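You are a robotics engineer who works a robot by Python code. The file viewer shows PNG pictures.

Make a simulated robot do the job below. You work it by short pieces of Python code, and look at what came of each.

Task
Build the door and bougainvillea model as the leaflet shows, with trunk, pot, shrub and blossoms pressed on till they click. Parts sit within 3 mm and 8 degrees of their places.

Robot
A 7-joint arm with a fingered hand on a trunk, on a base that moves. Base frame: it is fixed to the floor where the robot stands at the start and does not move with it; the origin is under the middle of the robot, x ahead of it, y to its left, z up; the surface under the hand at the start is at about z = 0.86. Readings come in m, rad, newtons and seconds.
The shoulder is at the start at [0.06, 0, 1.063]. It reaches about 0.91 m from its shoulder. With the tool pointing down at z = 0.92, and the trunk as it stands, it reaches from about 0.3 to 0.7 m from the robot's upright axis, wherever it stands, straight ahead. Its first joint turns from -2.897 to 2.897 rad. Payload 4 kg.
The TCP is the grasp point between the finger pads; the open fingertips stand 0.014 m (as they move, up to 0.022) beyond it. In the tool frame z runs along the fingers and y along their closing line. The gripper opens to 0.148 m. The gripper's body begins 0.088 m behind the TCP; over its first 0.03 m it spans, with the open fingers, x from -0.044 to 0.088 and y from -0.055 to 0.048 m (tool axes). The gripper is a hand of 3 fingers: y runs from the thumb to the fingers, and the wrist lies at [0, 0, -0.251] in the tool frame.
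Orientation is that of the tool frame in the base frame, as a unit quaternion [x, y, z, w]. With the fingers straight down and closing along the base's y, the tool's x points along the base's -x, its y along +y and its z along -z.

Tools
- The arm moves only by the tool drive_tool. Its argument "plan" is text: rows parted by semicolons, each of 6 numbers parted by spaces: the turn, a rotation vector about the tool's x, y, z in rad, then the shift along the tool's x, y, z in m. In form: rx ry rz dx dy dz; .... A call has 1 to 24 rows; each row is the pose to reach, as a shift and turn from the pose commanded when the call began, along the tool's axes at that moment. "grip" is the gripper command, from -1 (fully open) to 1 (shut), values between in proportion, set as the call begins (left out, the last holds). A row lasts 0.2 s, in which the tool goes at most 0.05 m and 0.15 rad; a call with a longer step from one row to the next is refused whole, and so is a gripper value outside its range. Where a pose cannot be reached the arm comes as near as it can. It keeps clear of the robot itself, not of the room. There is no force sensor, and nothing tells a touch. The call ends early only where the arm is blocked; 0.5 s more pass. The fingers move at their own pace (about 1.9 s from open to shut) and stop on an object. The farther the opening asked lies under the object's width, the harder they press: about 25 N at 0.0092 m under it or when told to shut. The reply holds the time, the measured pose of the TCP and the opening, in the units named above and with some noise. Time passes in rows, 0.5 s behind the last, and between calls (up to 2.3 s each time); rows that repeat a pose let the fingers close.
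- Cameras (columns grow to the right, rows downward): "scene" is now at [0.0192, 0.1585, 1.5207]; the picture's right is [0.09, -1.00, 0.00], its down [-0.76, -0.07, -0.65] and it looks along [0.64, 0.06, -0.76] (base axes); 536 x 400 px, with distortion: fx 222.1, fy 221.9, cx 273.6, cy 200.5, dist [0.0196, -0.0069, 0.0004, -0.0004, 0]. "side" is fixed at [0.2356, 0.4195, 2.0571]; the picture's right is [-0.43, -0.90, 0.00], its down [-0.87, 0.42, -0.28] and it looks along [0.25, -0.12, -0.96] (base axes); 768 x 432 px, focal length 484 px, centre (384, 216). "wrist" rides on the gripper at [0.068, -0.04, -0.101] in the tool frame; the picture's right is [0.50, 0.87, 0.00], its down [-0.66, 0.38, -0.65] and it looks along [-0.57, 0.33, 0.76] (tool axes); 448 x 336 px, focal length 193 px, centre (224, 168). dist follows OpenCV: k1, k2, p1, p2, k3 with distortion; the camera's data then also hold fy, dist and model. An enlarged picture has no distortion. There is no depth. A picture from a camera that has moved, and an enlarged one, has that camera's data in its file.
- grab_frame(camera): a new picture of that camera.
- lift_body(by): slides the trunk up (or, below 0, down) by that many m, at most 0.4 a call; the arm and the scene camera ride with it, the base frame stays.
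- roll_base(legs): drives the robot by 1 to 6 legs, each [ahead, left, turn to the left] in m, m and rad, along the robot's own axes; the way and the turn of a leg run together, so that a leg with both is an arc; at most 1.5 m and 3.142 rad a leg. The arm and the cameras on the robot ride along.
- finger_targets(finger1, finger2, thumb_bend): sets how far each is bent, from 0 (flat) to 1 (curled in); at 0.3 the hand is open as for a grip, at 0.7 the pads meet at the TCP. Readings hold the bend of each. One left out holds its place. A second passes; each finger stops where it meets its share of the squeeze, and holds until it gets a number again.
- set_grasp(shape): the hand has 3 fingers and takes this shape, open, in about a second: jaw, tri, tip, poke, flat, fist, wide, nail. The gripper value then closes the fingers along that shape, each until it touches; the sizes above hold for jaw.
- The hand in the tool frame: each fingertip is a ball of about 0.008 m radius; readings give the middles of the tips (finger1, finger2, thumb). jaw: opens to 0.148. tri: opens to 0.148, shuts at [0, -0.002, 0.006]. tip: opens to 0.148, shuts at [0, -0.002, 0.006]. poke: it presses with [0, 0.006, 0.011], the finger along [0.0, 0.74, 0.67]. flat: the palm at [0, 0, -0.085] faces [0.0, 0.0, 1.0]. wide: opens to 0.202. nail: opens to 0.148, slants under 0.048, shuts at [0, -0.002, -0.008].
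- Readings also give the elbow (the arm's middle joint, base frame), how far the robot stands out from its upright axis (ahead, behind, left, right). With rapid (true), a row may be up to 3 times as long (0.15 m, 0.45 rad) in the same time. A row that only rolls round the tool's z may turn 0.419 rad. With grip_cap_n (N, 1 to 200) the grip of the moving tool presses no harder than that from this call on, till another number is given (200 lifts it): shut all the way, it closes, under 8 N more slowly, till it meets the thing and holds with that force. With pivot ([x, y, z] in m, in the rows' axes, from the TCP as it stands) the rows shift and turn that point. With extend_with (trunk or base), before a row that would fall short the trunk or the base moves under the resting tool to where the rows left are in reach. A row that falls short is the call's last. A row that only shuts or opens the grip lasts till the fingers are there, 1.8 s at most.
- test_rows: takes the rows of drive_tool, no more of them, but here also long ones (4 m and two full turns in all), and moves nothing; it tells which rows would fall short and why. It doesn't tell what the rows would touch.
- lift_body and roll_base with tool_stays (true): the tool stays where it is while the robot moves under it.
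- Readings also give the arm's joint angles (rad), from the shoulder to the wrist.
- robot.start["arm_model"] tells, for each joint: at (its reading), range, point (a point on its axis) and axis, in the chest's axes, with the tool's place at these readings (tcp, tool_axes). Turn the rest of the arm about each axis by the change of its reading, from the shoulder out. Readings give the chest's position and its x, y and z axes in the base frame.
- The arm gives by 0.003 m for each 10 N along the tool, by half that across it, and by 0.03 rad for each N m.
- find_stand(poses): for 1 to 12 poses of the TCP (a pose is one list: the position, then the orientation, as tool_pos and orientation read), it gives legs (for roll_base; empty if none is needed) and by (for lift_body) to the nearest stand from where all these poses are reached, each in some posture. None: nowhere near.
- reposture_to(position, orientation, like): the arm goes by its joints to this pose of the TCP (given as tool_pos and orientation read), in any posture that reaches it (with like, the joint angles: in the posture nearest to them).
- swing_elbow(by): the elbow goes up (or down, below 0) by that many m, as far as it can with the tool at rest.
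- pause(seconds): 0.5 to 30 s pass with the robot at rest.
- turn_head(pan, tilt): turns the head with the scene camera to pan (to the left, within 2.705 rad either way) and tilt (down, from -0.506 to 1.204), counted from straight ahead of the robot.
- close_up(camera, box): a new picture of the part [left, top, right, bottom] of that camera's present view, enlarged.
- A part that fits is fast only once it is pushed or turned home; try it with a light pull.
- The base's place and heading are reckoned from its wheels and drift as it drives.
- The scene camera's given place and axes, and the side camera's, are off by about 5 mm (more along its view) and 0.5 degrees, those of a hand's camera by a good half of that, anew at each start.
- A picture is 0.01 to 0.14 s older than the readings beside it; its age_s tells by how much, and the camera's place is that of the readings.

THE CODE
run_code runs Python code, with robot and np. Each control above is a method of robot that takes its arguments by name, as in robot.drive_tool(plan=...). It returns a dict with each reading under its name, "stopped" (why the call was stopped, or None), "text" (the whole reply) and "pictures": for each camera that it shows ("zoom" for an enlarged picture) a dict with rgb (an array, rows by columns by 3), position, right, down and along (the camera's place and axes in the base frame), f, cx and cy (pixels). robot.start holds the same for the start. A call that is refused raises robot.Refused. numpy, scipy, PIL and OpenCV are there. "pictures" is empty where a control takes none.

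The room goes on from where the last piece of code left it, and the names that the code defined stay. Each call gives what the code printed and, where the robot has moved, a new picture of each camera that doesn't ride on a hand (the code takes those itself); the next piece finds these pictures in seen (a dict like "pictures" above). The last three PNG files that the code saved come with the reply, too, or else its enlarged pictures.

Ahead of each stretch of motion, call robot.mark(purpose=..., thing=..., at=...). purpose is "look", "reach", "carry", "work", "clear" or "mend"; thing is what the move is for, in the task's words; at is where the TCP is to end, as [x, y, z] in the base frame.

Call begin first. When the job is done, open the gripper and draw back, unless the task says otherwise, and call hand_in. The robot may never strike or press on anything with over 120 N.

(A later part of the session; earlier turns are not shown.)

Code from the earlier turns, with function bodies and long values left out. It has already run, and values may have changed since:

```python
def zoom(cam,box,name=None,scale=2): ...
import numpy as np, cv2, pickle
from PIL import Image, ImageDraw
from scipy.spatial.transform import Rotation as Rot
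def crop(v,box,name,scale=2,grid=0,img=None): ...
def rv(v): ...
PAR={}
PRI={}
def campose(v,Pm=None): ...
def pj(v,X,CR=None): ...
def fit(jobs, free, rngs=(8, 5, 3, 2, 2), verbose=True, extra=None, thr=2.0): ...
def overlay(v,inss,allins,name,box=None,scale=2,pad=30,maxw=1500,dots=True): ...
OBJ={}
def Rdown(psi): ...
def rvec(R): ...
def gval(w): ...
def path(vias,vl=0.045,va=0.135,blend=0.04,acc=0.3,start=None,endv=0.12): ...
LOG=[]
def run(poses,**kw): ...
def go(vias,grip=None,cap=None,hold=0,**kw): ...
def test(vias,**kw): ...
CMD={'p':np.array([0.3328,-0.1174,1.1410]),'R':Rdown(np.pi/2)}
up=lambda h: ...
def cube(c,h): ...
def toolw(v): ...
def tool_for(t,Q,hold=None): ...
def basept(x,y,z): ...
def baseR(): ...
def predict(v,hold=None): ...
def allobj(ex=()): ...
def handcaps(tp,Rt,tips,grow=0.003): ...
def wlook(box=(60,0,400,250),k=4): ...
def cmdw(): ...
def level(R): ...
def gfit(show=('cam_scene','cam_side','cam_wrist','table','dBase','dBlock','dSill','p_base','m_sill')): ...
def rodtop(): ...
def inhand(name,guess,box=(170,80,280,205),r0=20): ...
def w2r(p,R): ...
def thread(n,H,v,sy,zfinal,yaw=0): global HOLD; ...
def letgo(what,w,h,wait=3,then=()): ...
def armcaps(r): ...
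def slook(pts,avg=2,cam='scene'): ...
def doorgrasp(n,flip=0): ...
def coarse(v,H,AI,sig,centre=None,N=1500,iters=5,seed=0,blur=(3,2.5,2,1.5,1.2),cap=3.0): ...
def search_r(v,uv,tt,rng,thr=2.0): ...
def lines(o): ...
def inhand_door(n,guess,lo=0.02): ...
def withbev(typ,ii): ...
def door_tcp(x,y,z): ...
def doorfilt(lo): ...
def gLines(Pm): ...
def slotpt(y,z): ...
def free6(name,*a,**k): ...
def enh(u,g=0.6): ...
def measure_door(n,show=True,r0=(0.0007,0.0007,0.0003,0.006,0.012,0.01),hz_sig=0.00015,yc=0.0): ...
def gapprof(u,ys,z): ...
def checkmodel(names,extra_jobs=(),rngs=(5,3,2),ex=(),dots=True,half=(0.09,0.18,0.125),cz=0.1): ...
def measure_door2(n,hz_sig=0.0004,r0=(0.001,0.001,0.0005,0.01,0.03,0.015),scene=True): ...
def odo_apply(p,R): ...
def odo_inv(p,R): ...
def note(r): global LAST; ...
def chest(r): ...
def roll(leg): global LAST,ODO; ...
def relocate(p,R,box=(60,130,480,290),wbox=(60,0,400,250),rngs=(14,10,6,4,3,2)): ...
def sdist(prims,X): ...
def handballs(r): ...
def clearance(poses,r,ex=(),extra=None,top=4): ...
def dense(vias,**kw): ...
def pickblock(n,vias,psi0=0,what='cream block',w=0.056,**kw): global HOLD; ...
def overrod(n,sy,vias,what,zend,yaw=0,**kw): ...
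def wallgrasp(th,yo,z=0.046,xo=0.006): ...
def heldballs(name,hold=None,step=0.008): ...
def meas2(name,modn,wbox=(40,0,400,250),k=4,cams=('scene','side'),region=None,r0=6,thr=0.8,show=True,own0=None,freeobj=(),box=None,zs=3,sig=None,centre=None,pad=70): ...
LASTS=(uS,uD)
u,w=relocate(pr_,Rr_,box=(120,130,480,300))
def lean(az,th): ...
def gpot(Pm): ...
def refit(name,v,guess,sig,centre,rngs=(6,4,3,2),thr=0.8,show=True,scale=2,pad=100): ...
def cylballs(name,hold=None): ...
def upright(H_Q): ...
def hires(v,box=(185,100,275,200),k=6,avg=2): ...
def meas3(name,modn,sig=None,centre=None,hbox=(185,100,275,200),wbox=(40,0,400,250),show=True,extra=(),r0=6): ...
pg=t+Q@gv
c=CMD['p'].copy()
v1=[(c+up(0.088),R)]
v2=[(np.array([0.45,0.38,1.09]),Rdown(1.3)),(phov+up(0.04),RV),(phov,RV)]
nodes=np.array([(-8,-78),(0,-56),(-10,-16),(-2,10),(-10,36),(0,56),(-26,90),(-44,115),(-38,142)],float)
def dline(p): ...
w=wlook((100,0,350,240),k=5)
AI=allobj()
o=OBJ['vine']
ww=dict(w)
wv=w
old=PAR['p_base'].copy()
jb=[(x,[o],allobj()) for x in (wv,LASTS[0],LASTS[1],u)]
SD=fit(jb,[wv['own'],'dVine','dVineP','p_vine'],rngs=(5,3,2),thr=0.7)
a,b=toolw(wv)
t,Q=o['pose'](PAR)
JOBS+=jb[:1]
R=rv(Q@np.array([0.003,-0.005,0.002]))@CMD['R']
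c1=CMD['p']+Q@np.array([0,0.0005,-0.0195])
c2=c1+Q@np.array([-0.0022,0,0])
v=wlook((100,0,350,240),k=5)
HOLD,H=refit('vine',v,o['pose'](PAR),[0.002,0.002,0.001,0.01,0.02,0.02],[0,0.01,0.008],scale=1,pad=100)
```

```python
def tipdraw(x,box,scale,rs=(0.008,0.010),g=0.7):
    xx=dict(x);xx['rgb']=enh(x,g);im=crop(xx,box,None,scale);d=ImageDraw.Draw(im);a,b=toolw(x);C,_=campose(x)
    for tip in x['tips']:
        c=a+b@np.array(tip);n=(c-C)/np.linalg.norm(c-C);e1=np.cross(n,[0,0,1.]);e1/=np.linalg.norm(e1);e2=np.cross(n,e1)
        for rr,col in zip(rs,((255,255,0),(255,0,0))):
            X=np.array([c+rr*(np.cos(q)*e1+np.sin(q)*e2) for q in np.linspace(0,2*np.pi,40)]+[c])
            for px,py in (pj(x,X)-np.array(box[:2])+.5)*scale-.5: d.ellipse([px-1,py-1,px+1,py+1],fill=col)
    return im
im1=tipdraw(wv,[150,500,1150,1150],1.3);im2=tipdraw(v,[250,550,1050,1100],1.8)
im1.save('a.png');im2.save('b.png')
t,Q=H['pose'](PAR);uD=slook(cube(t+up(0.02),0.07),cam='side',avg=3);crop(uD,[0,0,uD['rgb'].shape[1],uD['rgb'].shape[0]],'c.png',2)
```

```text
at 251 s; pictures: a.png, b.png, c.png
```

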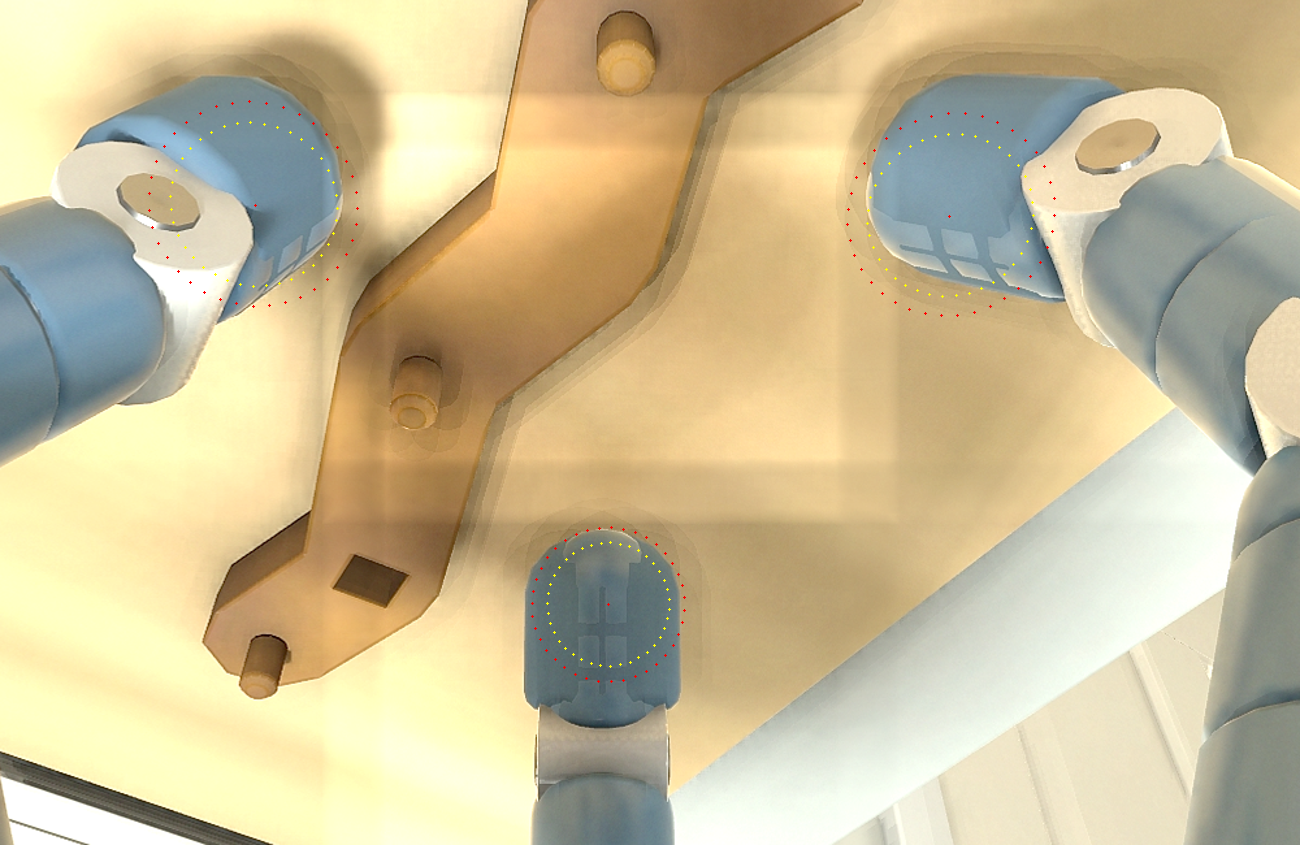

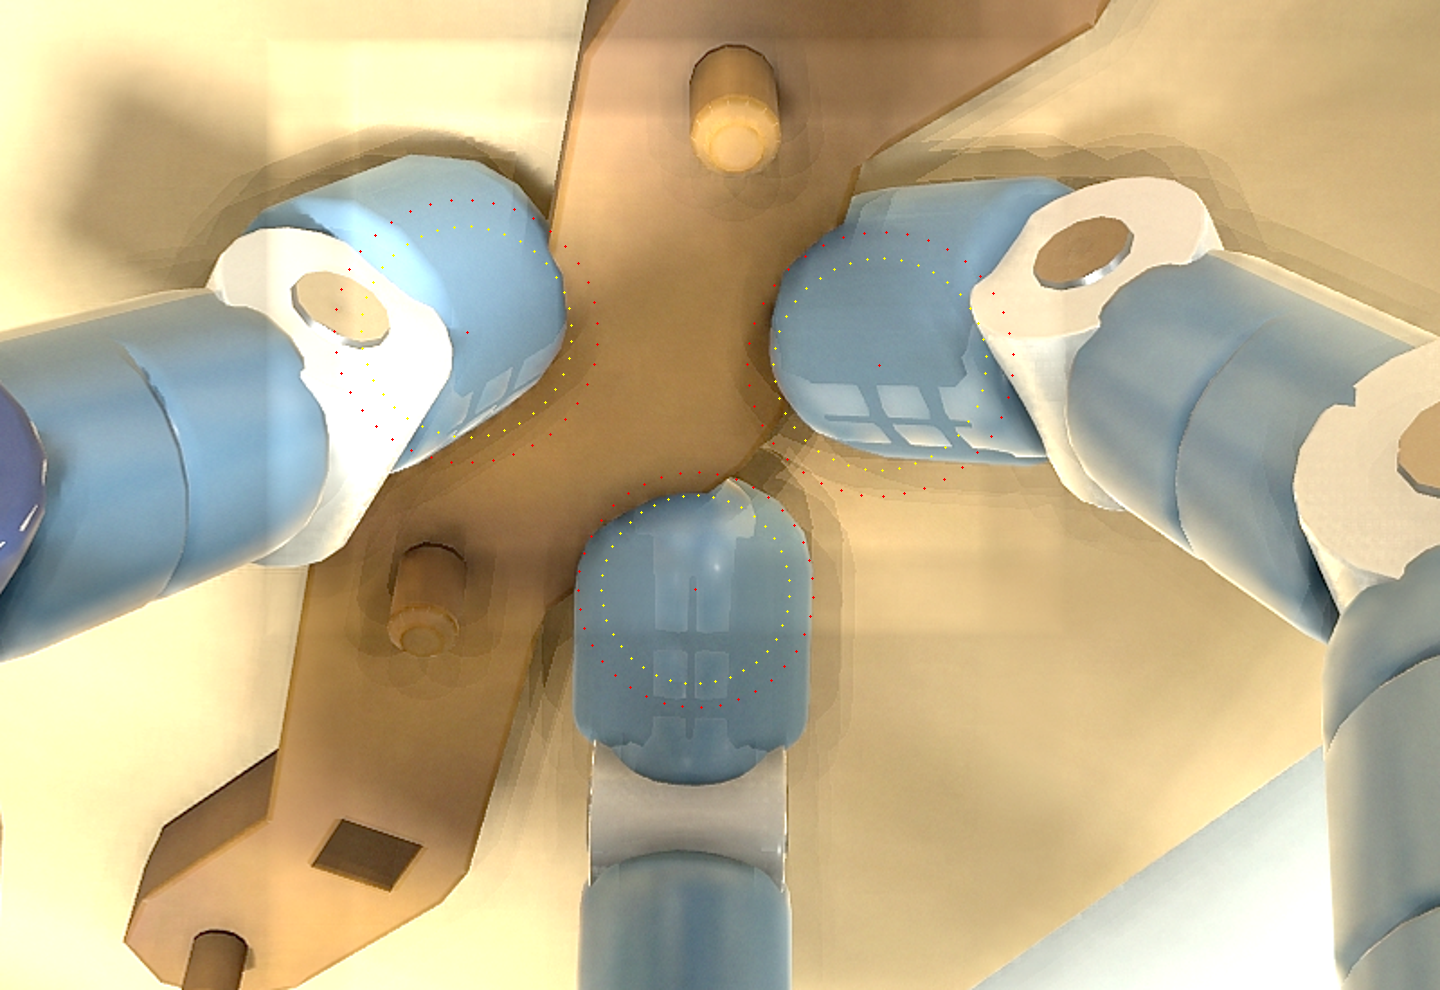

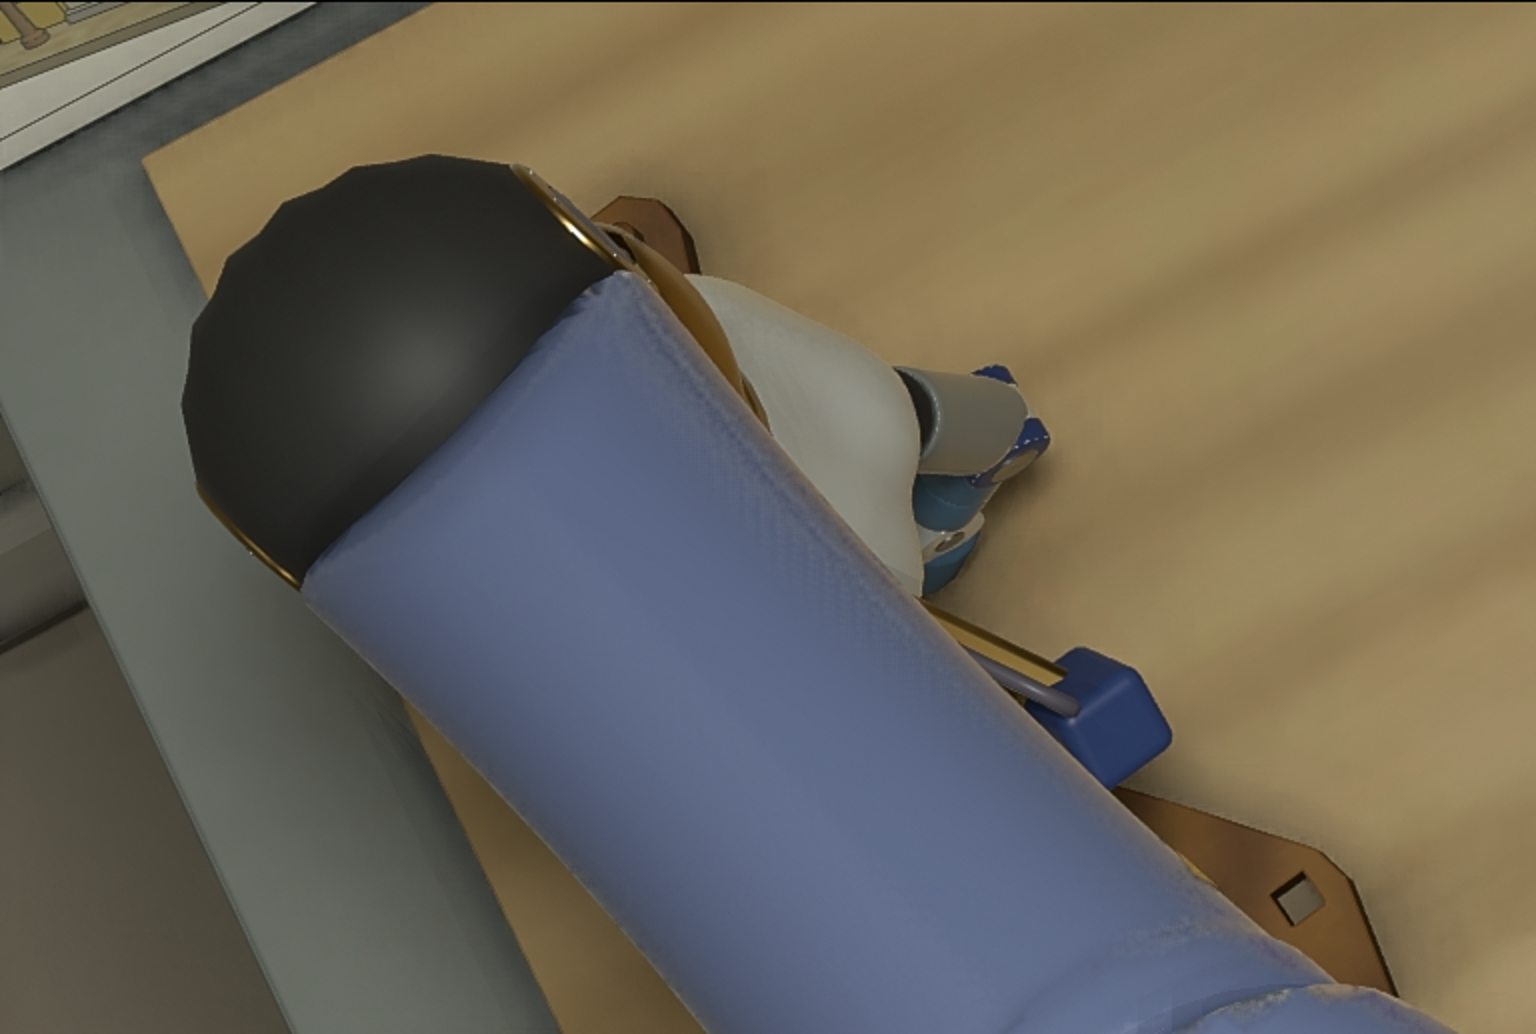

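```python
HOLD0=HOLD
c=CMD['p'].copy();R=CMD['R'].copy()
robot.mark(purpose='carry',thing='vine',at=[float(x) for x in basept(0,0.01,0.182)])
r=run([(c+up(0.002),R),(c+up(0.005),R),(c+up(0.009),R)])
v=wlook((100,0,350,240),k=5)
HOLD,H=refit('vine',v,predict(v,HOLD0),[0.002,0.002,0.004,0.04,0.04,0.02],[0,0.01,0.008],scale=1,pad=100)
```

```text
t 252.0 pos [0.5208 0.6232 0.8906] err mm [ 2.6 -0.5 -3.1] mrad [-8.1 -8.1 -6.5] w 0.0226 r [18.6 18.  18.3] tz [3.5 4.6 6.3] stop None
W136/vine 153/175 med0.37
score 1.3377113098760625 pose [ 530.6682  625.2471  873.0578 1754.1407   12.9019  -16.6962] sd [0.0297 0.0599 0.0662 0.3964 4.3372 1.2169] hold [-9.1937  0.5233 17.5819] centre [0.8974 0.177  9.7047] axis in tool [ 0.0118 -0.0153 -0.9998]
at 252 s; pictures: scene, side, a.png
```

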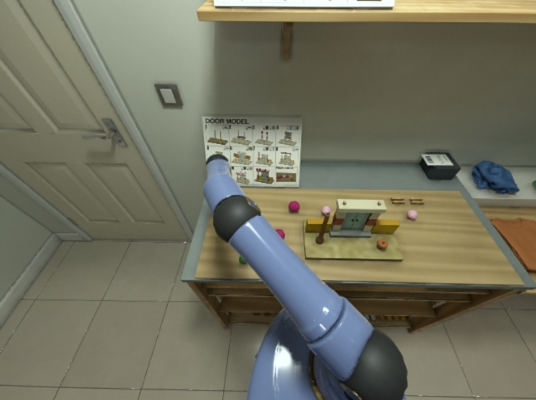

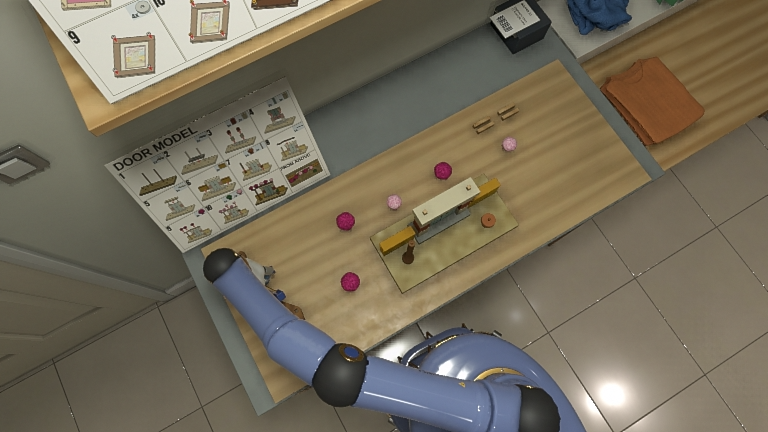

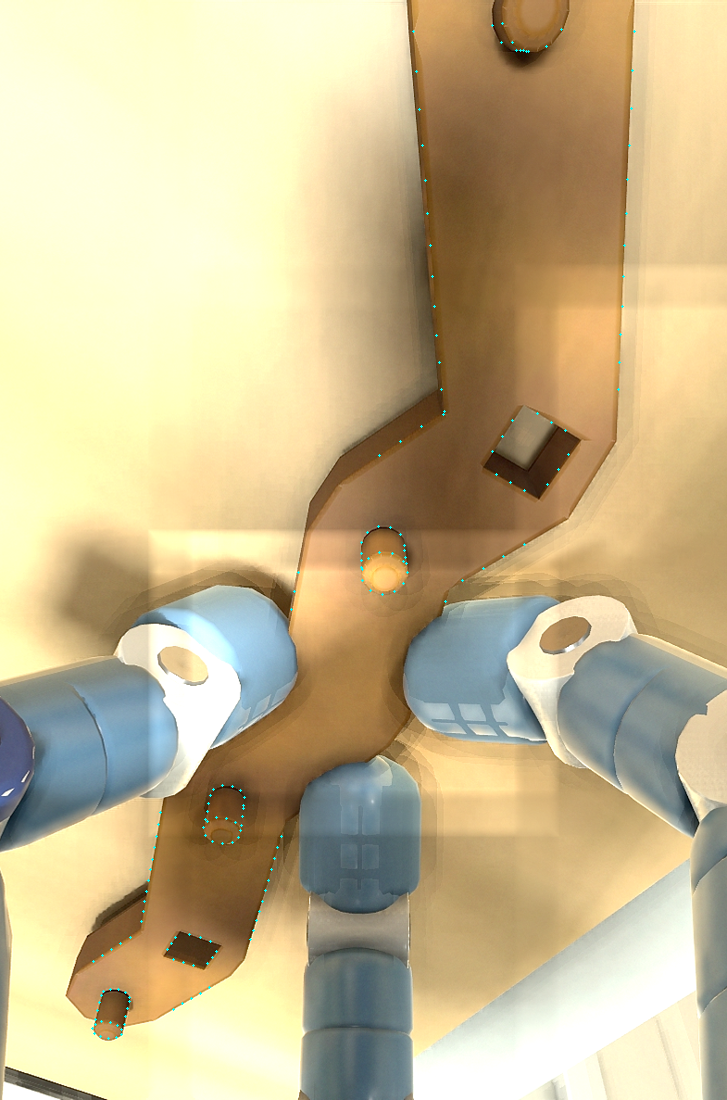

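```python
HOLD1=HOLD
v=wlook((100,0,350,240),k=5)
HOLD,H=refit('vine',v,predict(v,HOLD1),[0.0005,0.0005,0.001,0.01,0.01,0.005],[0,0.01,0.008],show=False)
print((HOLD[0]-HOLD1[0])*1e3,rvec(HOLD[1]@HOLD1[1].T)*1e3,v['tips']*1e3)
def vineballs(hold=None):
    ht,hR=hold or HOLD;P_=[]
    for a,b in zip(nodes[:-1],nodes[1:]):
        for s in np.linspace(0,1,6): P_.append(np.r_[(a+s*(b-a))*1e-3,0.005])
    P_=np.array(P_);return np.c_[P_@hR.T+ht,np.full(len(P_),0.011)]
c=CMD['p'].copy();R=CMD['R'].copy();B=baseR()
ph,Rh=tool_for(basept(0,0,0.186),B);ph=ph-np.array([0.002,-0.0005,-0.001])
Rm=Rot.from_matrix([R,Rh]).mean().as_matrix()
vias=[(c+np.array([-0.015,-0.01,0.10]),R),(np.array([0.48,0.45,1.11]),Rm),(ph+np.array([0,0.03,0.025]),Rh),(ph,Rh)]
out=clearance(dense(vias),0.018,ex=['vine'],extra=vineballs(),top=6);test(vias)
im=zoom('wrist',[200,110,280,170],'a.png',2)
```

```text
W137/vine 152/175 med0.36
score 1.3479314931772528 pose [ 530.6702  625.2539  873.0529 1754.1012   13.2001  -16.8666] sd [0.0302 0.0607 0.0674 0.4042 4.3706 1.2253] hold [-9.1968  0.5298 17.5868] centre [0.8961 0.1817 9.7119] axis in tool [ 0.012  -0.0155 -0.9998]
[-0.003   0.0065  0.0049] [-0.2675 -0.2153  0.041 ] [[ 15.5  10.2   3.5]
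 [-14.8  10.2   4.6]
 [  0.3 -18.3   6.3]]
clearance mm: [(6.9, 'base', 73), (8.2, 'trunk', 73), (16.4, 'lintel', 73), (36.3, 'B4', 73), (36.7, 'B3', 73), (37.4, 'G', 2)]
every row is in reach
fingertips at the last pose, as now bent (base frame): [[0.485, 0.176, 1.088], [0.486, 0.147, 1.088], [0.458, 0.16, 1.087]]
at 252 s; pictures: scene, side, a.png
```

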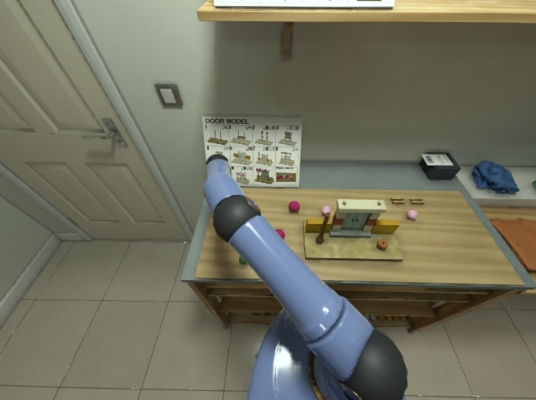

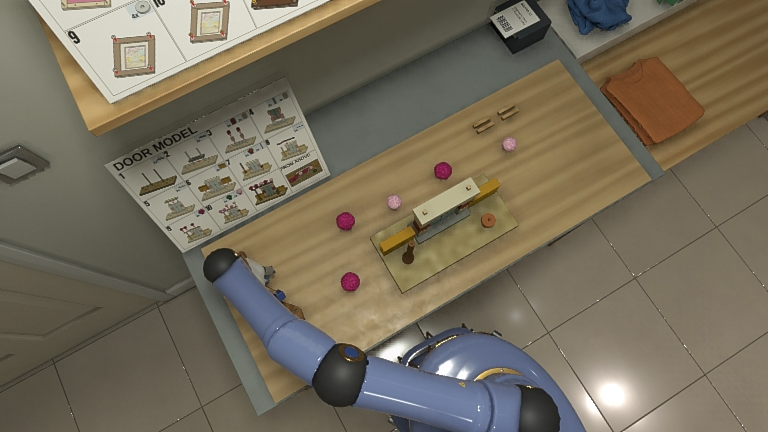

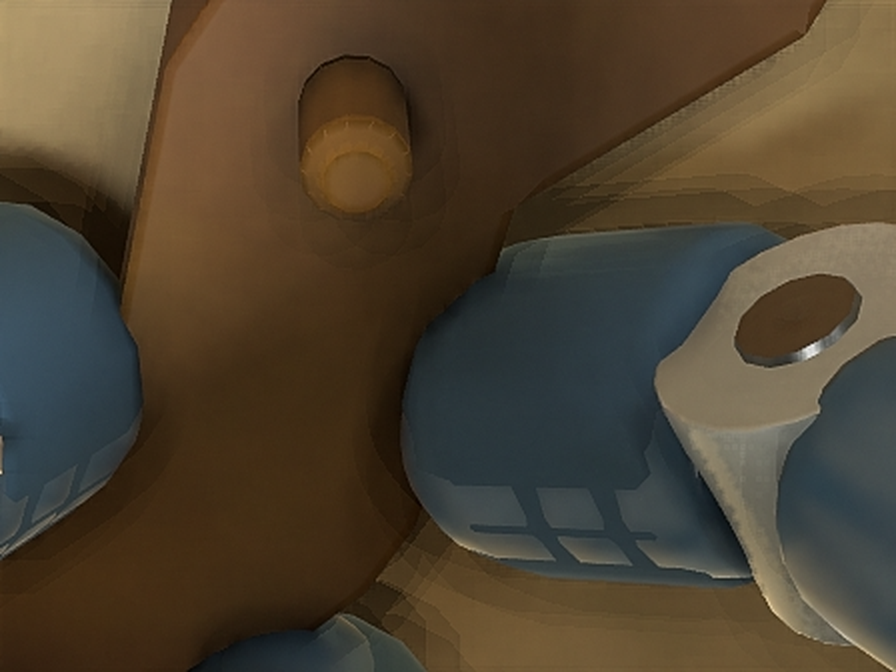

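```python
from scipy.spatial.transform import Slerp
sl=Slerp([0,1],Rot.from_matrix([R,Rh]));Rs=lambda s:sl(s).as_matrix()
pA=c+np.array([-0.012,-0.03,0.05])
clearance(dense([(pA,Rs(0.3))]),0.018,ex=['vine'],extra=vineballs(),top=3)
r=go([(pA,Rs(0.3))],va=0.11,endv=0.5)
v=wlook((100,0,350,240),k=5)
HOLD,H=refit('vine',v,predict(v,HOLD1),[0.001,0.001,0.002,0.03,0.03,0.01],[0,0.01,0.008],scale=1,pad=100)
print((HOLD[0]-HOLD1[0])*1e3,rvec(HOLD[1]@HOLD1[1].T)*1e3)
```

```text
clearance mm: [(35.7, 'G', 2), (98.0, 'M2', 0), (144.2, 'M1', 10)]
t 253.9 pos [0.5095 0.5945 0.9405] err mm [ 3.3  0.7 -3.2] mrad [-7.3 -3.9 -1.1] w 0.0235 r [17.3 18.  18.3] tz [3.7 4.6 6.3] stop None
W138/vine 146/176 med0.41
score 1.3303576183288603 pose [ 518.3578  590.6903  922.7337 1245.7876  -87.8663  -50.9837] sd [0.0415 0.0548 0.071  0.4845 4.1078 1.7792] hold [-9.9835 -0.495  17.8641] centre [ 0.6203 -0.1956 10.6898] axis in tool [ 0.0795  0.0602 -0.995 ]
[-0.7898 -1.0184  0.2822] [ 75.2664 -68.0401   7.6115]
at 254 s; pictures: scene, side, a.png
```

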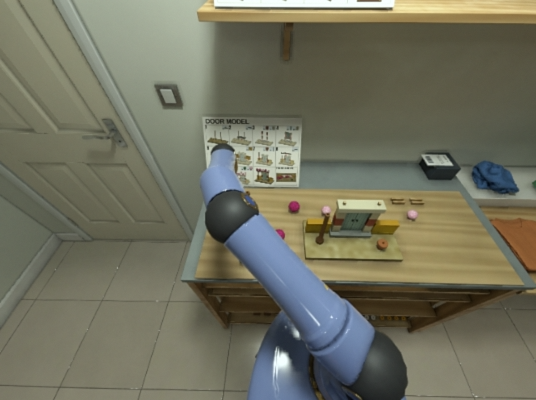

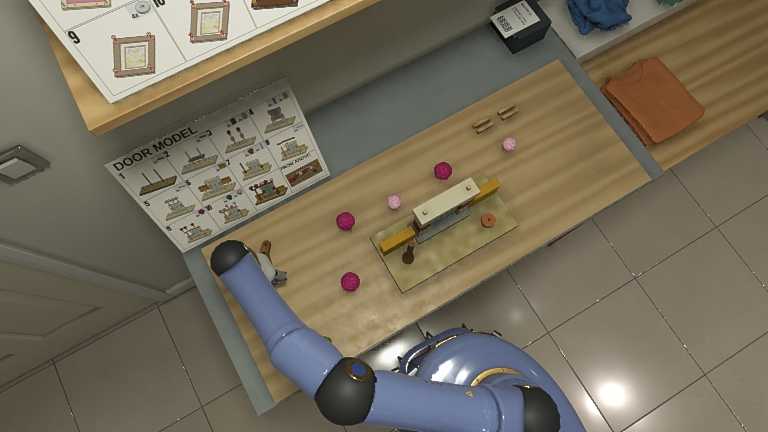

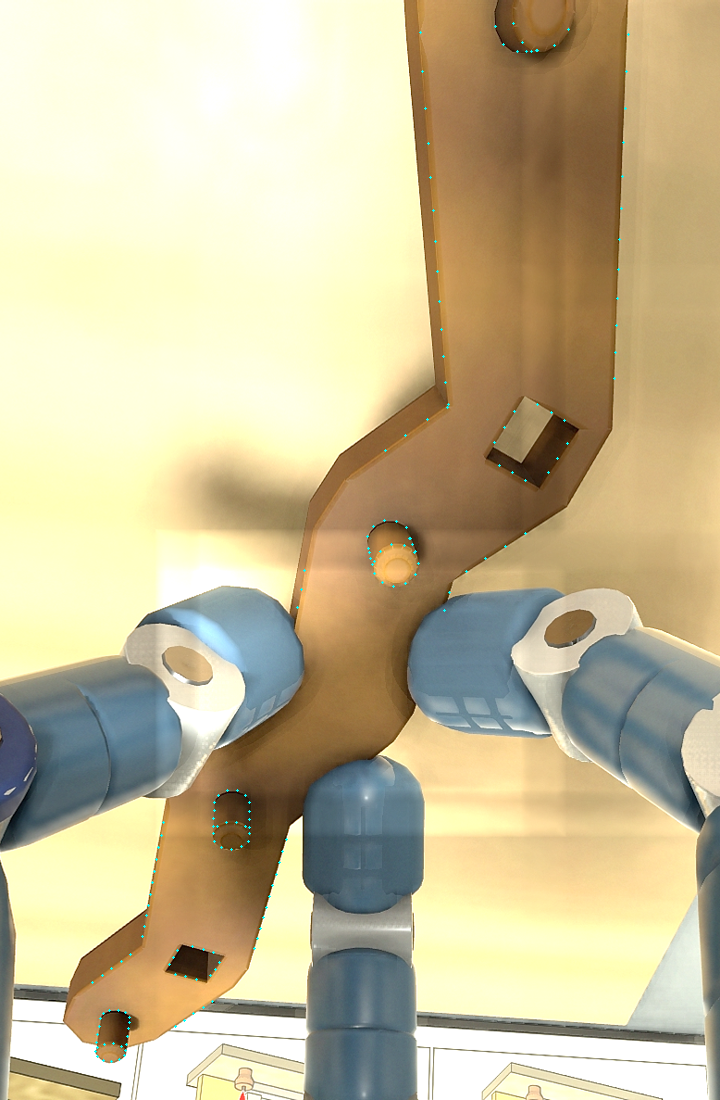

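```python
c=CMD['p'].copy();R=CMD['R'].copy();cd=c.copy();cd[2]=0.8862
robot.mark(purpose='mend',thing='vine',at=[float(x) for x in cd])
r=run([(cd+up(h),R) for h in(0.04,0.02,0.008,0.002,0)])
v=wlook((100,0,350,240),k=5)
HOLDs,H=refit('vine',v,predict(v,HOLD1),[0.002,0.002,0.002,0.03,0.03,0.02],[0,0.01,0.008],scale=1,pad=100)
```

```text
t 255.0 pos [0.5089 0.5911 0.8885] err mm [ 2.7 -2.7  2.3] mrad [-4.  -8.5  0.8] w 0.0243 r [18.5 18.  16.6] tz [3.8 3.7 6.3] stop None
W139/vine 155/178 med0.31
score 1.0302688894480159 pose [ 517.1942  587.3206  867.8646 1254.5932 -199.2938   63.0753] sd [0.0551 0.0516 0.0773 0.5423 3.4045 1.5167] hold [-9.3198 -1.4188 19.925 ] centre [ 0.7253 -0.0068 12.1081] axis in tool [ 0.006   0.2051 -0.9787]
at 255 s; pictures: scene, side, a.png
```

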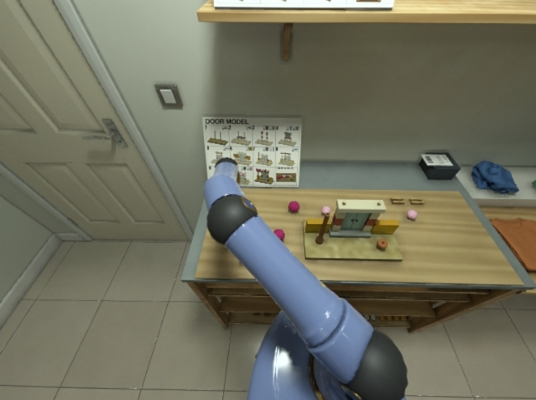

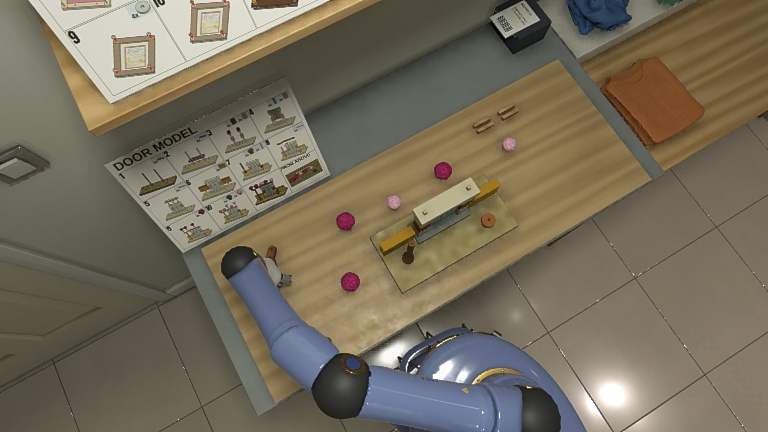

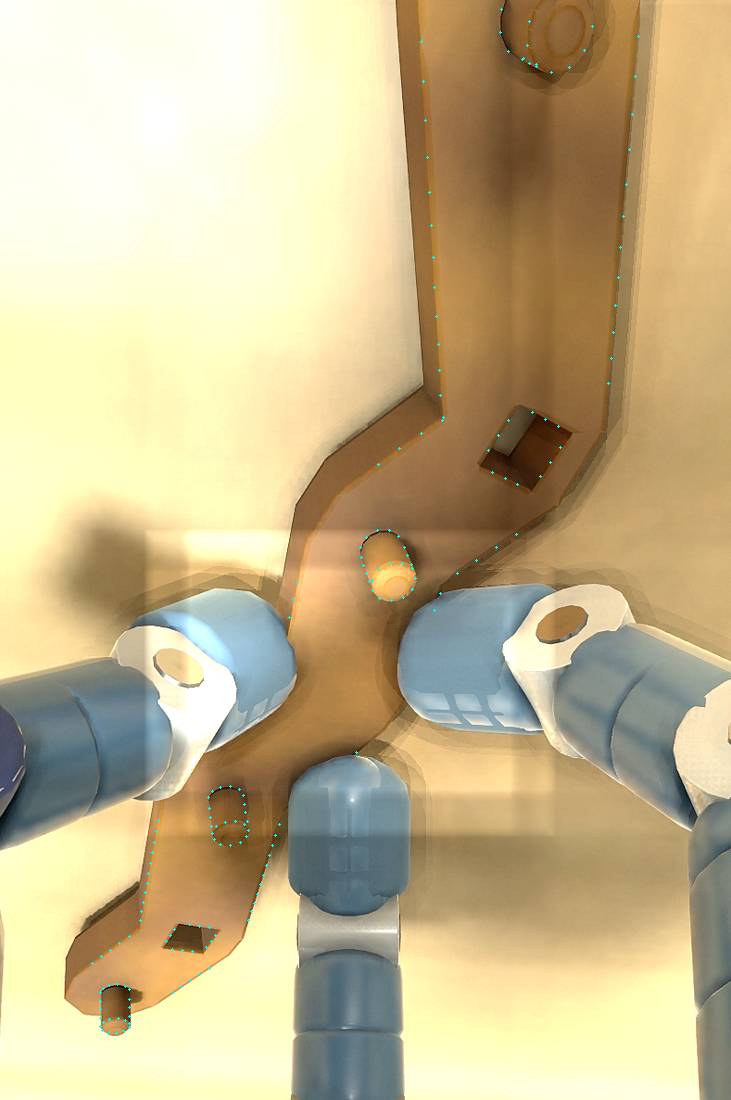

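```python
for i,L in enumerate(LOG):
    rr=L['r'];z=rr['tool_pos'][2]
    near=any(abs(i-j)<=1 and LOG[j]['r']['tool_pos'][2]<0.8662+0.027 for j in range(len(LOG)))
    if near:
        tp=np.array(rr['fingertips'])
        print(i,rr['t'],np.round(L['cmdp'][:2],3),'h',round((z-0.8662)*1e3,1),'errz',round((z-L['cmdp'][2])*1e3,1),'r',np.round(np.hypot(tp[:,0],tp[:,1])*1e3,1),'tz',np.round(tp[:,2]*1e3,1),rr['bend'])
print(robot.start['text'][:3000])
```

```text
0 3.2 [ 0.573 -0.267] h 77.7 errz -2.1 r [66.1 65.5 66.3] tz [5.5 5.6 5.8] [0.39, 0.39, 0.39]
1 4.8 [ 0.574 -0.27 ] h 19.0 errz -0.8 r [66.1 65.5 66.3] tz [5.5 5.6 5.8] [0.39, 0.39, 0.39]
2 7.3 [ 0.574 -0.27 ] h 19.2 errz -0.6 r [36.2 34.3 45.7] tz [4.4 4.5 6.5] [0.55, 0.56, 0.5]
3 11.0 [0.489 0.154] h 223.3 errz -1.0 r [35.8 34.  48.5] tz [5.1 4.9 6.5] [0.55, 0.56, 0.49]
70 158.6 [ 0.495 -0.161] h 234.9 errz -0.5 r [36.1 35.8 36.7] tz [6.2 5.2 5.9] [0.55, 0.55, 0.55]
71 162.3 [ 0.683 -0.292] h 19.7 errz 0.2 r [52.2 52.9 52.8] tz [5.6 5.6 6.1] [0.46, 0.46, 0.46]
72 164.2 [ 0.683 -0.292] h 19.8 errz 0.3 r [31.1 30.5 39.5] tz [6.7 7.  5.4] [0.57, 0.58, 0.53]
73 164.7 [ 0.683 -0.292] h 19.8 errz 0.3 r [26.  31.9 39.5] tz [6.4 6.4 5.4] [0.6, 0.57, 0.53]
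74 165.7 [ 0.683 -0.292] h 19.6 errz 0.1 r [17.3 19.7 37.7] tz [4.3 3.2 6.6] [0.66, 0.64, 0.53]
75 170.1 [0.489 0.157] h 220.1 errz -2.6 r [16.4 20.5 39.8] tz [3.7 3.4 5.7] [0.66, 0.64, 0.53]
110 247.3 [0.518 0.626] h 34.7 errz -3.3 r [39.1 39.7 40.2] tz [6.  6.3 6. ] [0.53, 0.53, 0.53]
111 248.0 [0.518 0.626] h 17.4 errz -1.1 r [39.6 39.7 40.2] tz [5.8 6.3 6. ] [0.53, 0.53, 0.53]
112 250.9 [0.518 0.624] h 17.2 errz -1.3 r [17.9 17.5 16.7] tz [3.7 4.  5.9] [0.66, 0.66, 0.65]
113 252.0 [0.518 0.624] h 24.4 errz -3.1 r [18.6 18.  18.3] tz [3.5 4.6 6.3] [0.66, 0.66, 0.65]
114 253.9 [0.506 0.594] h 74.3 errz -3.2 r [17.3 18.  18.3] tz [3.7 4.6 6.3] [0.66, 0.66, 0.65]
115 255.0 [0.506 0.594] h 22.3 errz 2.3 r [18.5 18.  16.6] tz [3.8 3.7 6.3] [0.65, 0.66, 0.64]
t: 0.0
tool_pos: [0.3322, -0.1173, 1.1403]
orientation: [0.0, 1.0, 0.0, 0.001]
width: 0.1476
shape: jaw
bend: [0.3, 0.3, 0.3]
fingertips: [[0.0706, 0.0412, 0.0053], [-0.071, 0.0411, 0.0054], [-0.0009, -0.0823, 0.005]]
joint angles: [-0.508, -0.279, -0.726, 1.904, -0.185, 1.45, -1.747]
elbow: [0.0112, -0.0517, 1.3953]
trunk travel left (down, up): [-0.498, 0.092]
robot x, y, heading: [-0.0032, -0.0007, 0.003]
stands out: [0.415, 0.285, 0.335, 0.261]
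chest position: [0.0003, -0.0007, 1.0638]
chest axes: [[1.0, 0.0, 0.0], [0.0, 1.0, 0.0], [0.0, 0.0, 1.0]]
head pan, tilt: [0.094, 0.866]
at 255 s; pictures: none, as the robot has not moved
```

```python
t,Q=H['pose'](PAR);yaw=PAR[H['key']][3]
PAR['p_vine'][:]=[t[0],t[1],yaw];PRI['p_vine']=(PAR['p_vine'].copy(),np.array([0.01,0.01,0.1]))
JOBS=[(x,[o_ for o_ in ins if o_['name']!='vine'],al) for x,ins,al in JOBS];JOBS=[j for j in JOBS if j[1]]
o=OBJ['vine'];t,Q=o['pose'](PAR)
c=CMD['p'].copy();R=CMD['R'].copy();RV=Q@Rdown(np.radians(5.4))
phov=t+Q@np.array([0.001,0.056,0.033])-np.array([0.0025,-0.0005,-0.002])
robot.mark(purpose='mend',thing='vine',at=[float(x) for x in phov-up(0.018)])
r=run([(c+up(0.003),R)]*3+path([(c+up(0.018),R),(phov,RV)],start=(c+up(0.003),R),blend=0.01),grip=gval(0.064))
w=wlook((60,0,380,260),k=4)
HOLD,H=refit('vine',w,o['pose'](PAR),[0.003,0.003,0.001,0.005,0.005,0.03],[0,0.04,0.008],scale=1,pad=100)
a,b=toolw(w);t,Q=H['pose'](PAR)
print('tool in vine',Q.T@(a-t)*1e3,'rot',rvec(Q.T@b@Rdown(0).T)*1e3,'tool-cmd',(a-CMD['p'])*1e3)
```

```text
t 256.8 pos [0.4635 0.6066 0.8962] err mm [ 1.7  0.4 -5. ] mrad [-9.  -9.1 -4.2] w 0.0643 r [40.3 39.5 40. ] tz [5.7 5.8 5.6] stop None
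W140/vine 213/242 med0.22
score 1.347234501756462 pose [ 518.5116  588.4034  865.3571 1252.3569   -0.0928   -1.4769] sd [0.1046 0.0539 0.1081 0.3378 4.3002 1.7557] hold [-56.8167  -4.4496  32.1325] centre [-17.0734  -0.8732  23.666 ] axis in tool [-0.0111 -0.0073 -0.9999]
tool in vine [-0.5352 57.3574 31.4687] rot [-11.3866   6.78    91.0342] tool-cmd [ 2.0424 -0.3291 -4.4538]
at 257 s; pictures: scene, side, a.png
```

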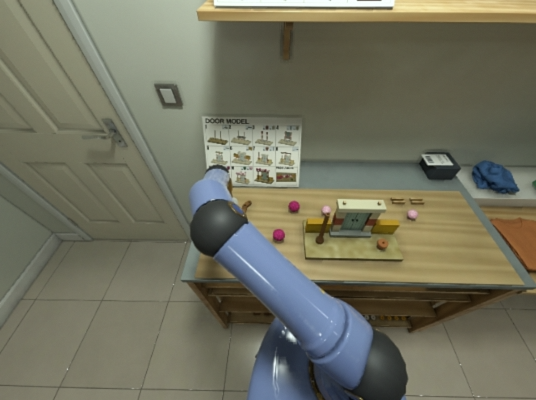

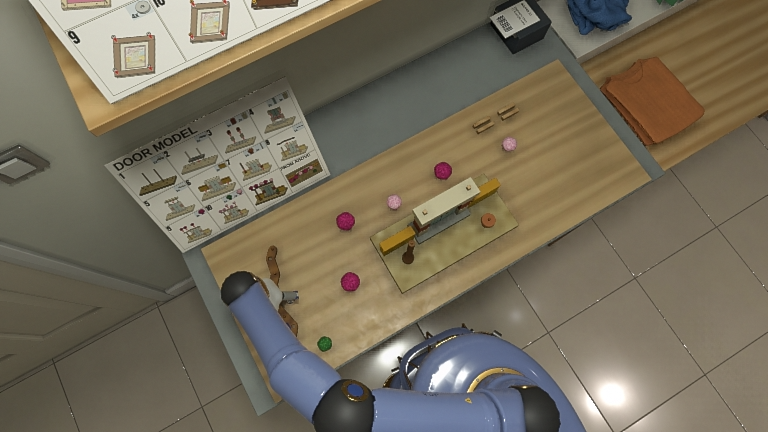

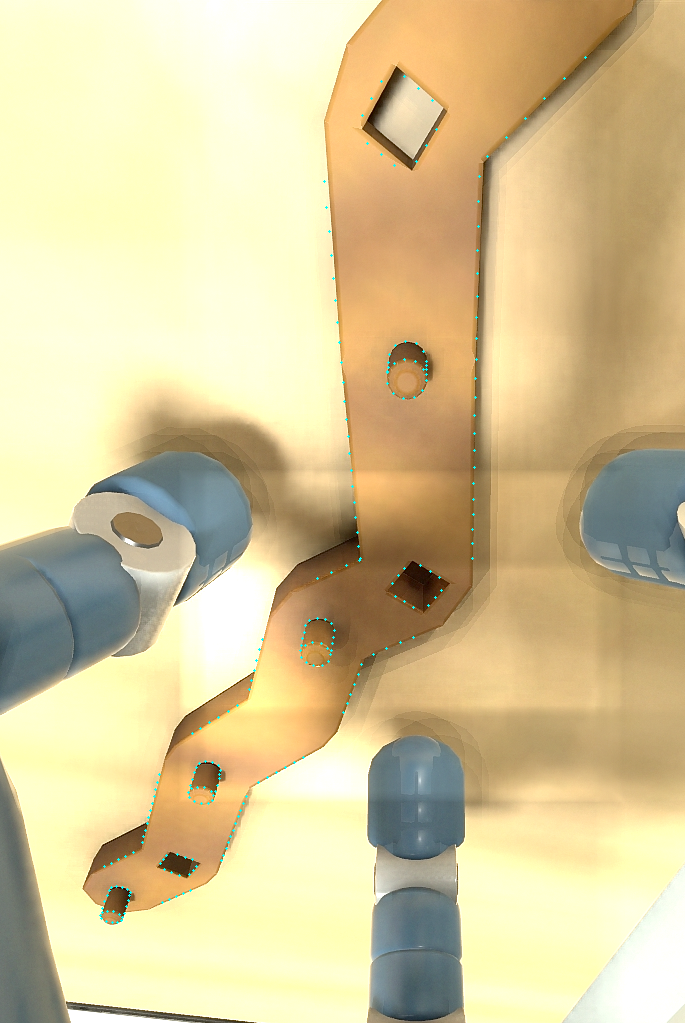

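```python
wv2=w;PAR['p_vine'][:]=PAR[H['key']][[0,1,3]];PRI['p_vine'][0][:]=PAR['p_vine']
PRI[w['own']][1][:]=[0.002]*3+[0.003]*3
uD=slook(cube(o['pose'](PAR)[0],0.1),cam='side',avg=2)
SD=fit([(w,[o],allobj()),(uD,[o],allobj())],[w['own'],'p_vine','dVineP'],rngs=(8,6,4,3),thr=0.7,extra=None)
print(PAR['dVineP']*1e3,SD['dVineP']*1e3)
a,b=toolw(w);t,Q=o['pose'](PAR);x=Q.T@(a-t);print('tool in vine',x*1e3)
R=rv(np.array([0.008,0.008,0.003]))@CMD['R']
c1=CMD['p']+Q@(np.array([0.0,0.056,0.0145])-x)+np.array([-0.001,0,-0.0025])
r=run([(c1+up(0.010),R),(c1+up(0.004),R),(c1,R)])
w=wlook((60,0,380,260),k=4);PRI[w['own']][1][:]=[0.002]*3+[0.003]*3
SD=fit([(w,[o],allobj())],[w['own']],rngs=(16,10,5,3),thr=0.7)
a,b=toolw(w);print('tool in vine',Q.T@(a-t)*1e3,'rot',rvec(Q.T@b@Rdown(0).T)*1e3,'tool-cmd',(a-CMD['p'])*1e3)
ww=dict(w);ww['rgb']=enh(w,0.8);overlay(ww,[o],allobj(),'a.png',box=[200,0,1100,1040],scale=1)
```

```text
W140/vine 215/242 med0.23; SI141/vine 91/96 med0.11
[ -7.9975 -78.0716  -9.9433 -16.1345 -10.0322  36.0519 -25.9866  90.0655 -37.9198 142.5362 -44.3224 114.8735  -2.0472  10.3847] [0.1132 0.1683 0.0869 0.1357 0.1004 0.1438 0.1302 0.1254 0.9252 3.8969 0.1759 0.1605 0.12   0.3688]
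tool in vine [-0.561  57.3742 31.48  ]
t 257.8 pos [0.465  0.6065 0.8831] err mm [2.8 0.2 1.4] mrad [ -6.2 -10.2  -1. ] w 0.0648 r [39.7 39.9 40. ] tz [5.3 4.8 5.6] stop None
W142/vine 216/243 med0.26
tool in vine [-0.4172 56.1617 17.1251] rot [ -1.6328  -4.8192 100.7319] tool-cmd [ 2.5676 -0.5108  1.6051]
at 258 s; pictures: scene, side, a.png
```

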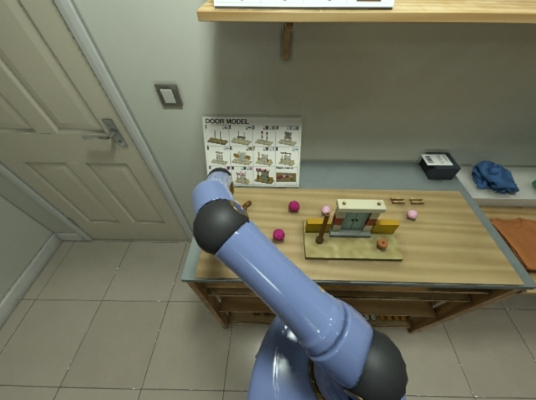

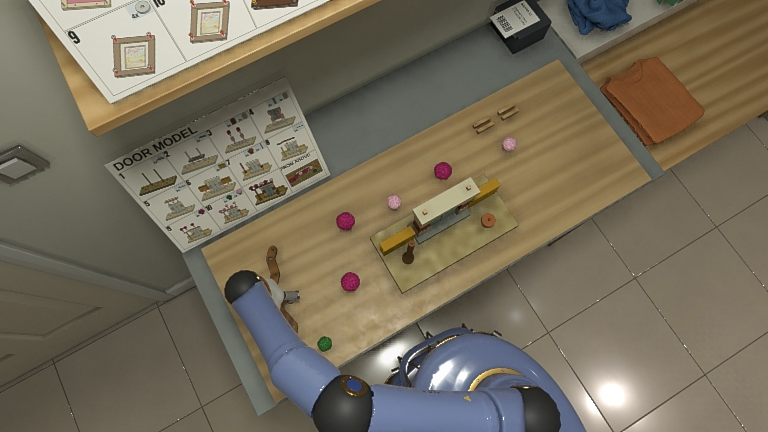

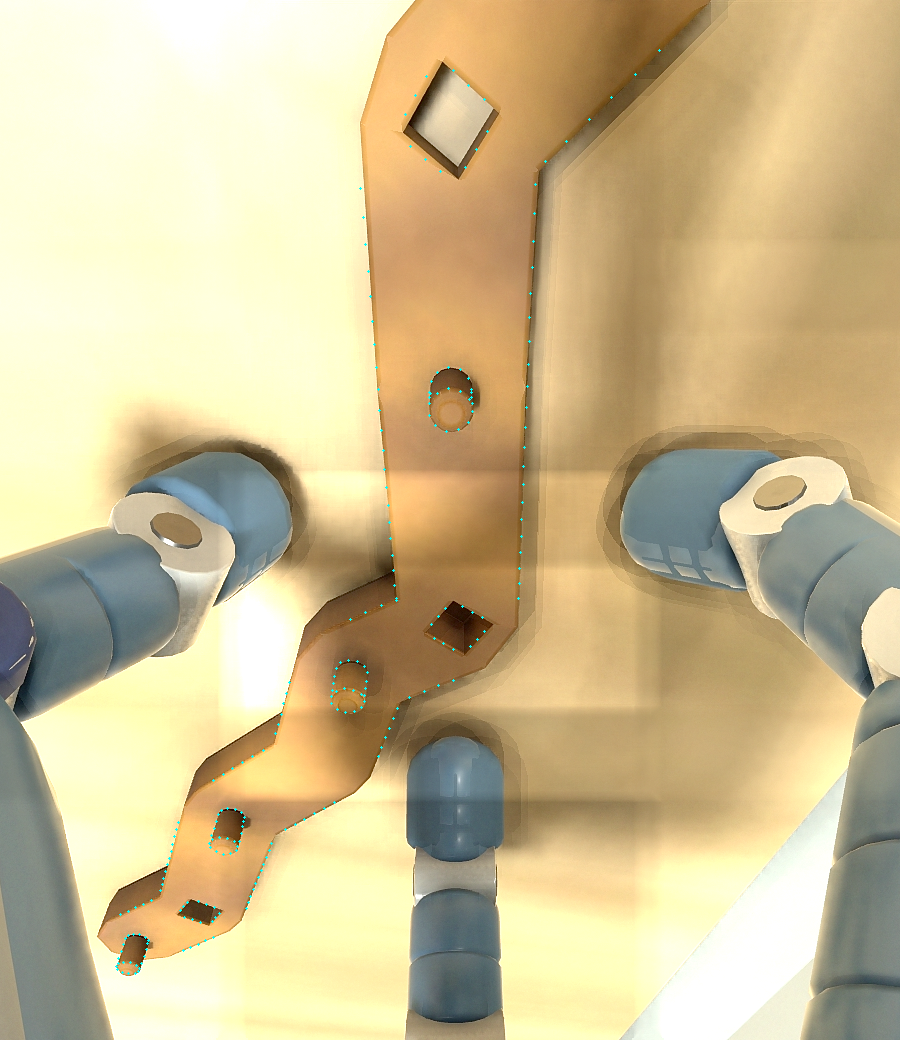

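```python
wv3=w
c=CMD['p']+up(0.003);R=CMD['R']
r=run([(c,R)]*9,grip=1,grip_cap_n=5)
v=wlook((60,0,380,260),k=4)
HOLD,H=refit('vine',v,o['pose'](PAR),[0.002,0.002,0.001,0.01,0.01,0.02],[0,0.056,0.008],scale=1,pad=100)
y=hires(v,(165,110,290,215));tipdraw(y,[0,0,750,630],1.8).save('b.png');print(v['tips']*1e3)
```

```text
t 260.1 pos [0.4648 0.6064 0.8833] err mm [ 2.6  0.1 -1.4] mrad [-7.8 -6.  -1. ] w 0.0234 r [20.8 21.7 17.5] tz [6.3 6.  6. ] stop None
W143/vine 165/178 med0.23
score 1.4011201171545742 pose [ 518.8234  590.3296  866.0488 1245.3908    0.9225    0.2811] sd [0.0672 0.0639 0.0801 0.4271 4.9369 1.4723] hold [-56.3492  -3.2702  17.3637] centre [-0.6686  2.7048  9.3651] axis in tool [ 0.0003 -0.0022 -1.    ]
[[ 17.7  11.    6.3]
 [-18.9  10.7   6. ]
 [  0.3 -17.5   6. ]]
at 260 s; pictures: scene, side, a.png, b.png
```

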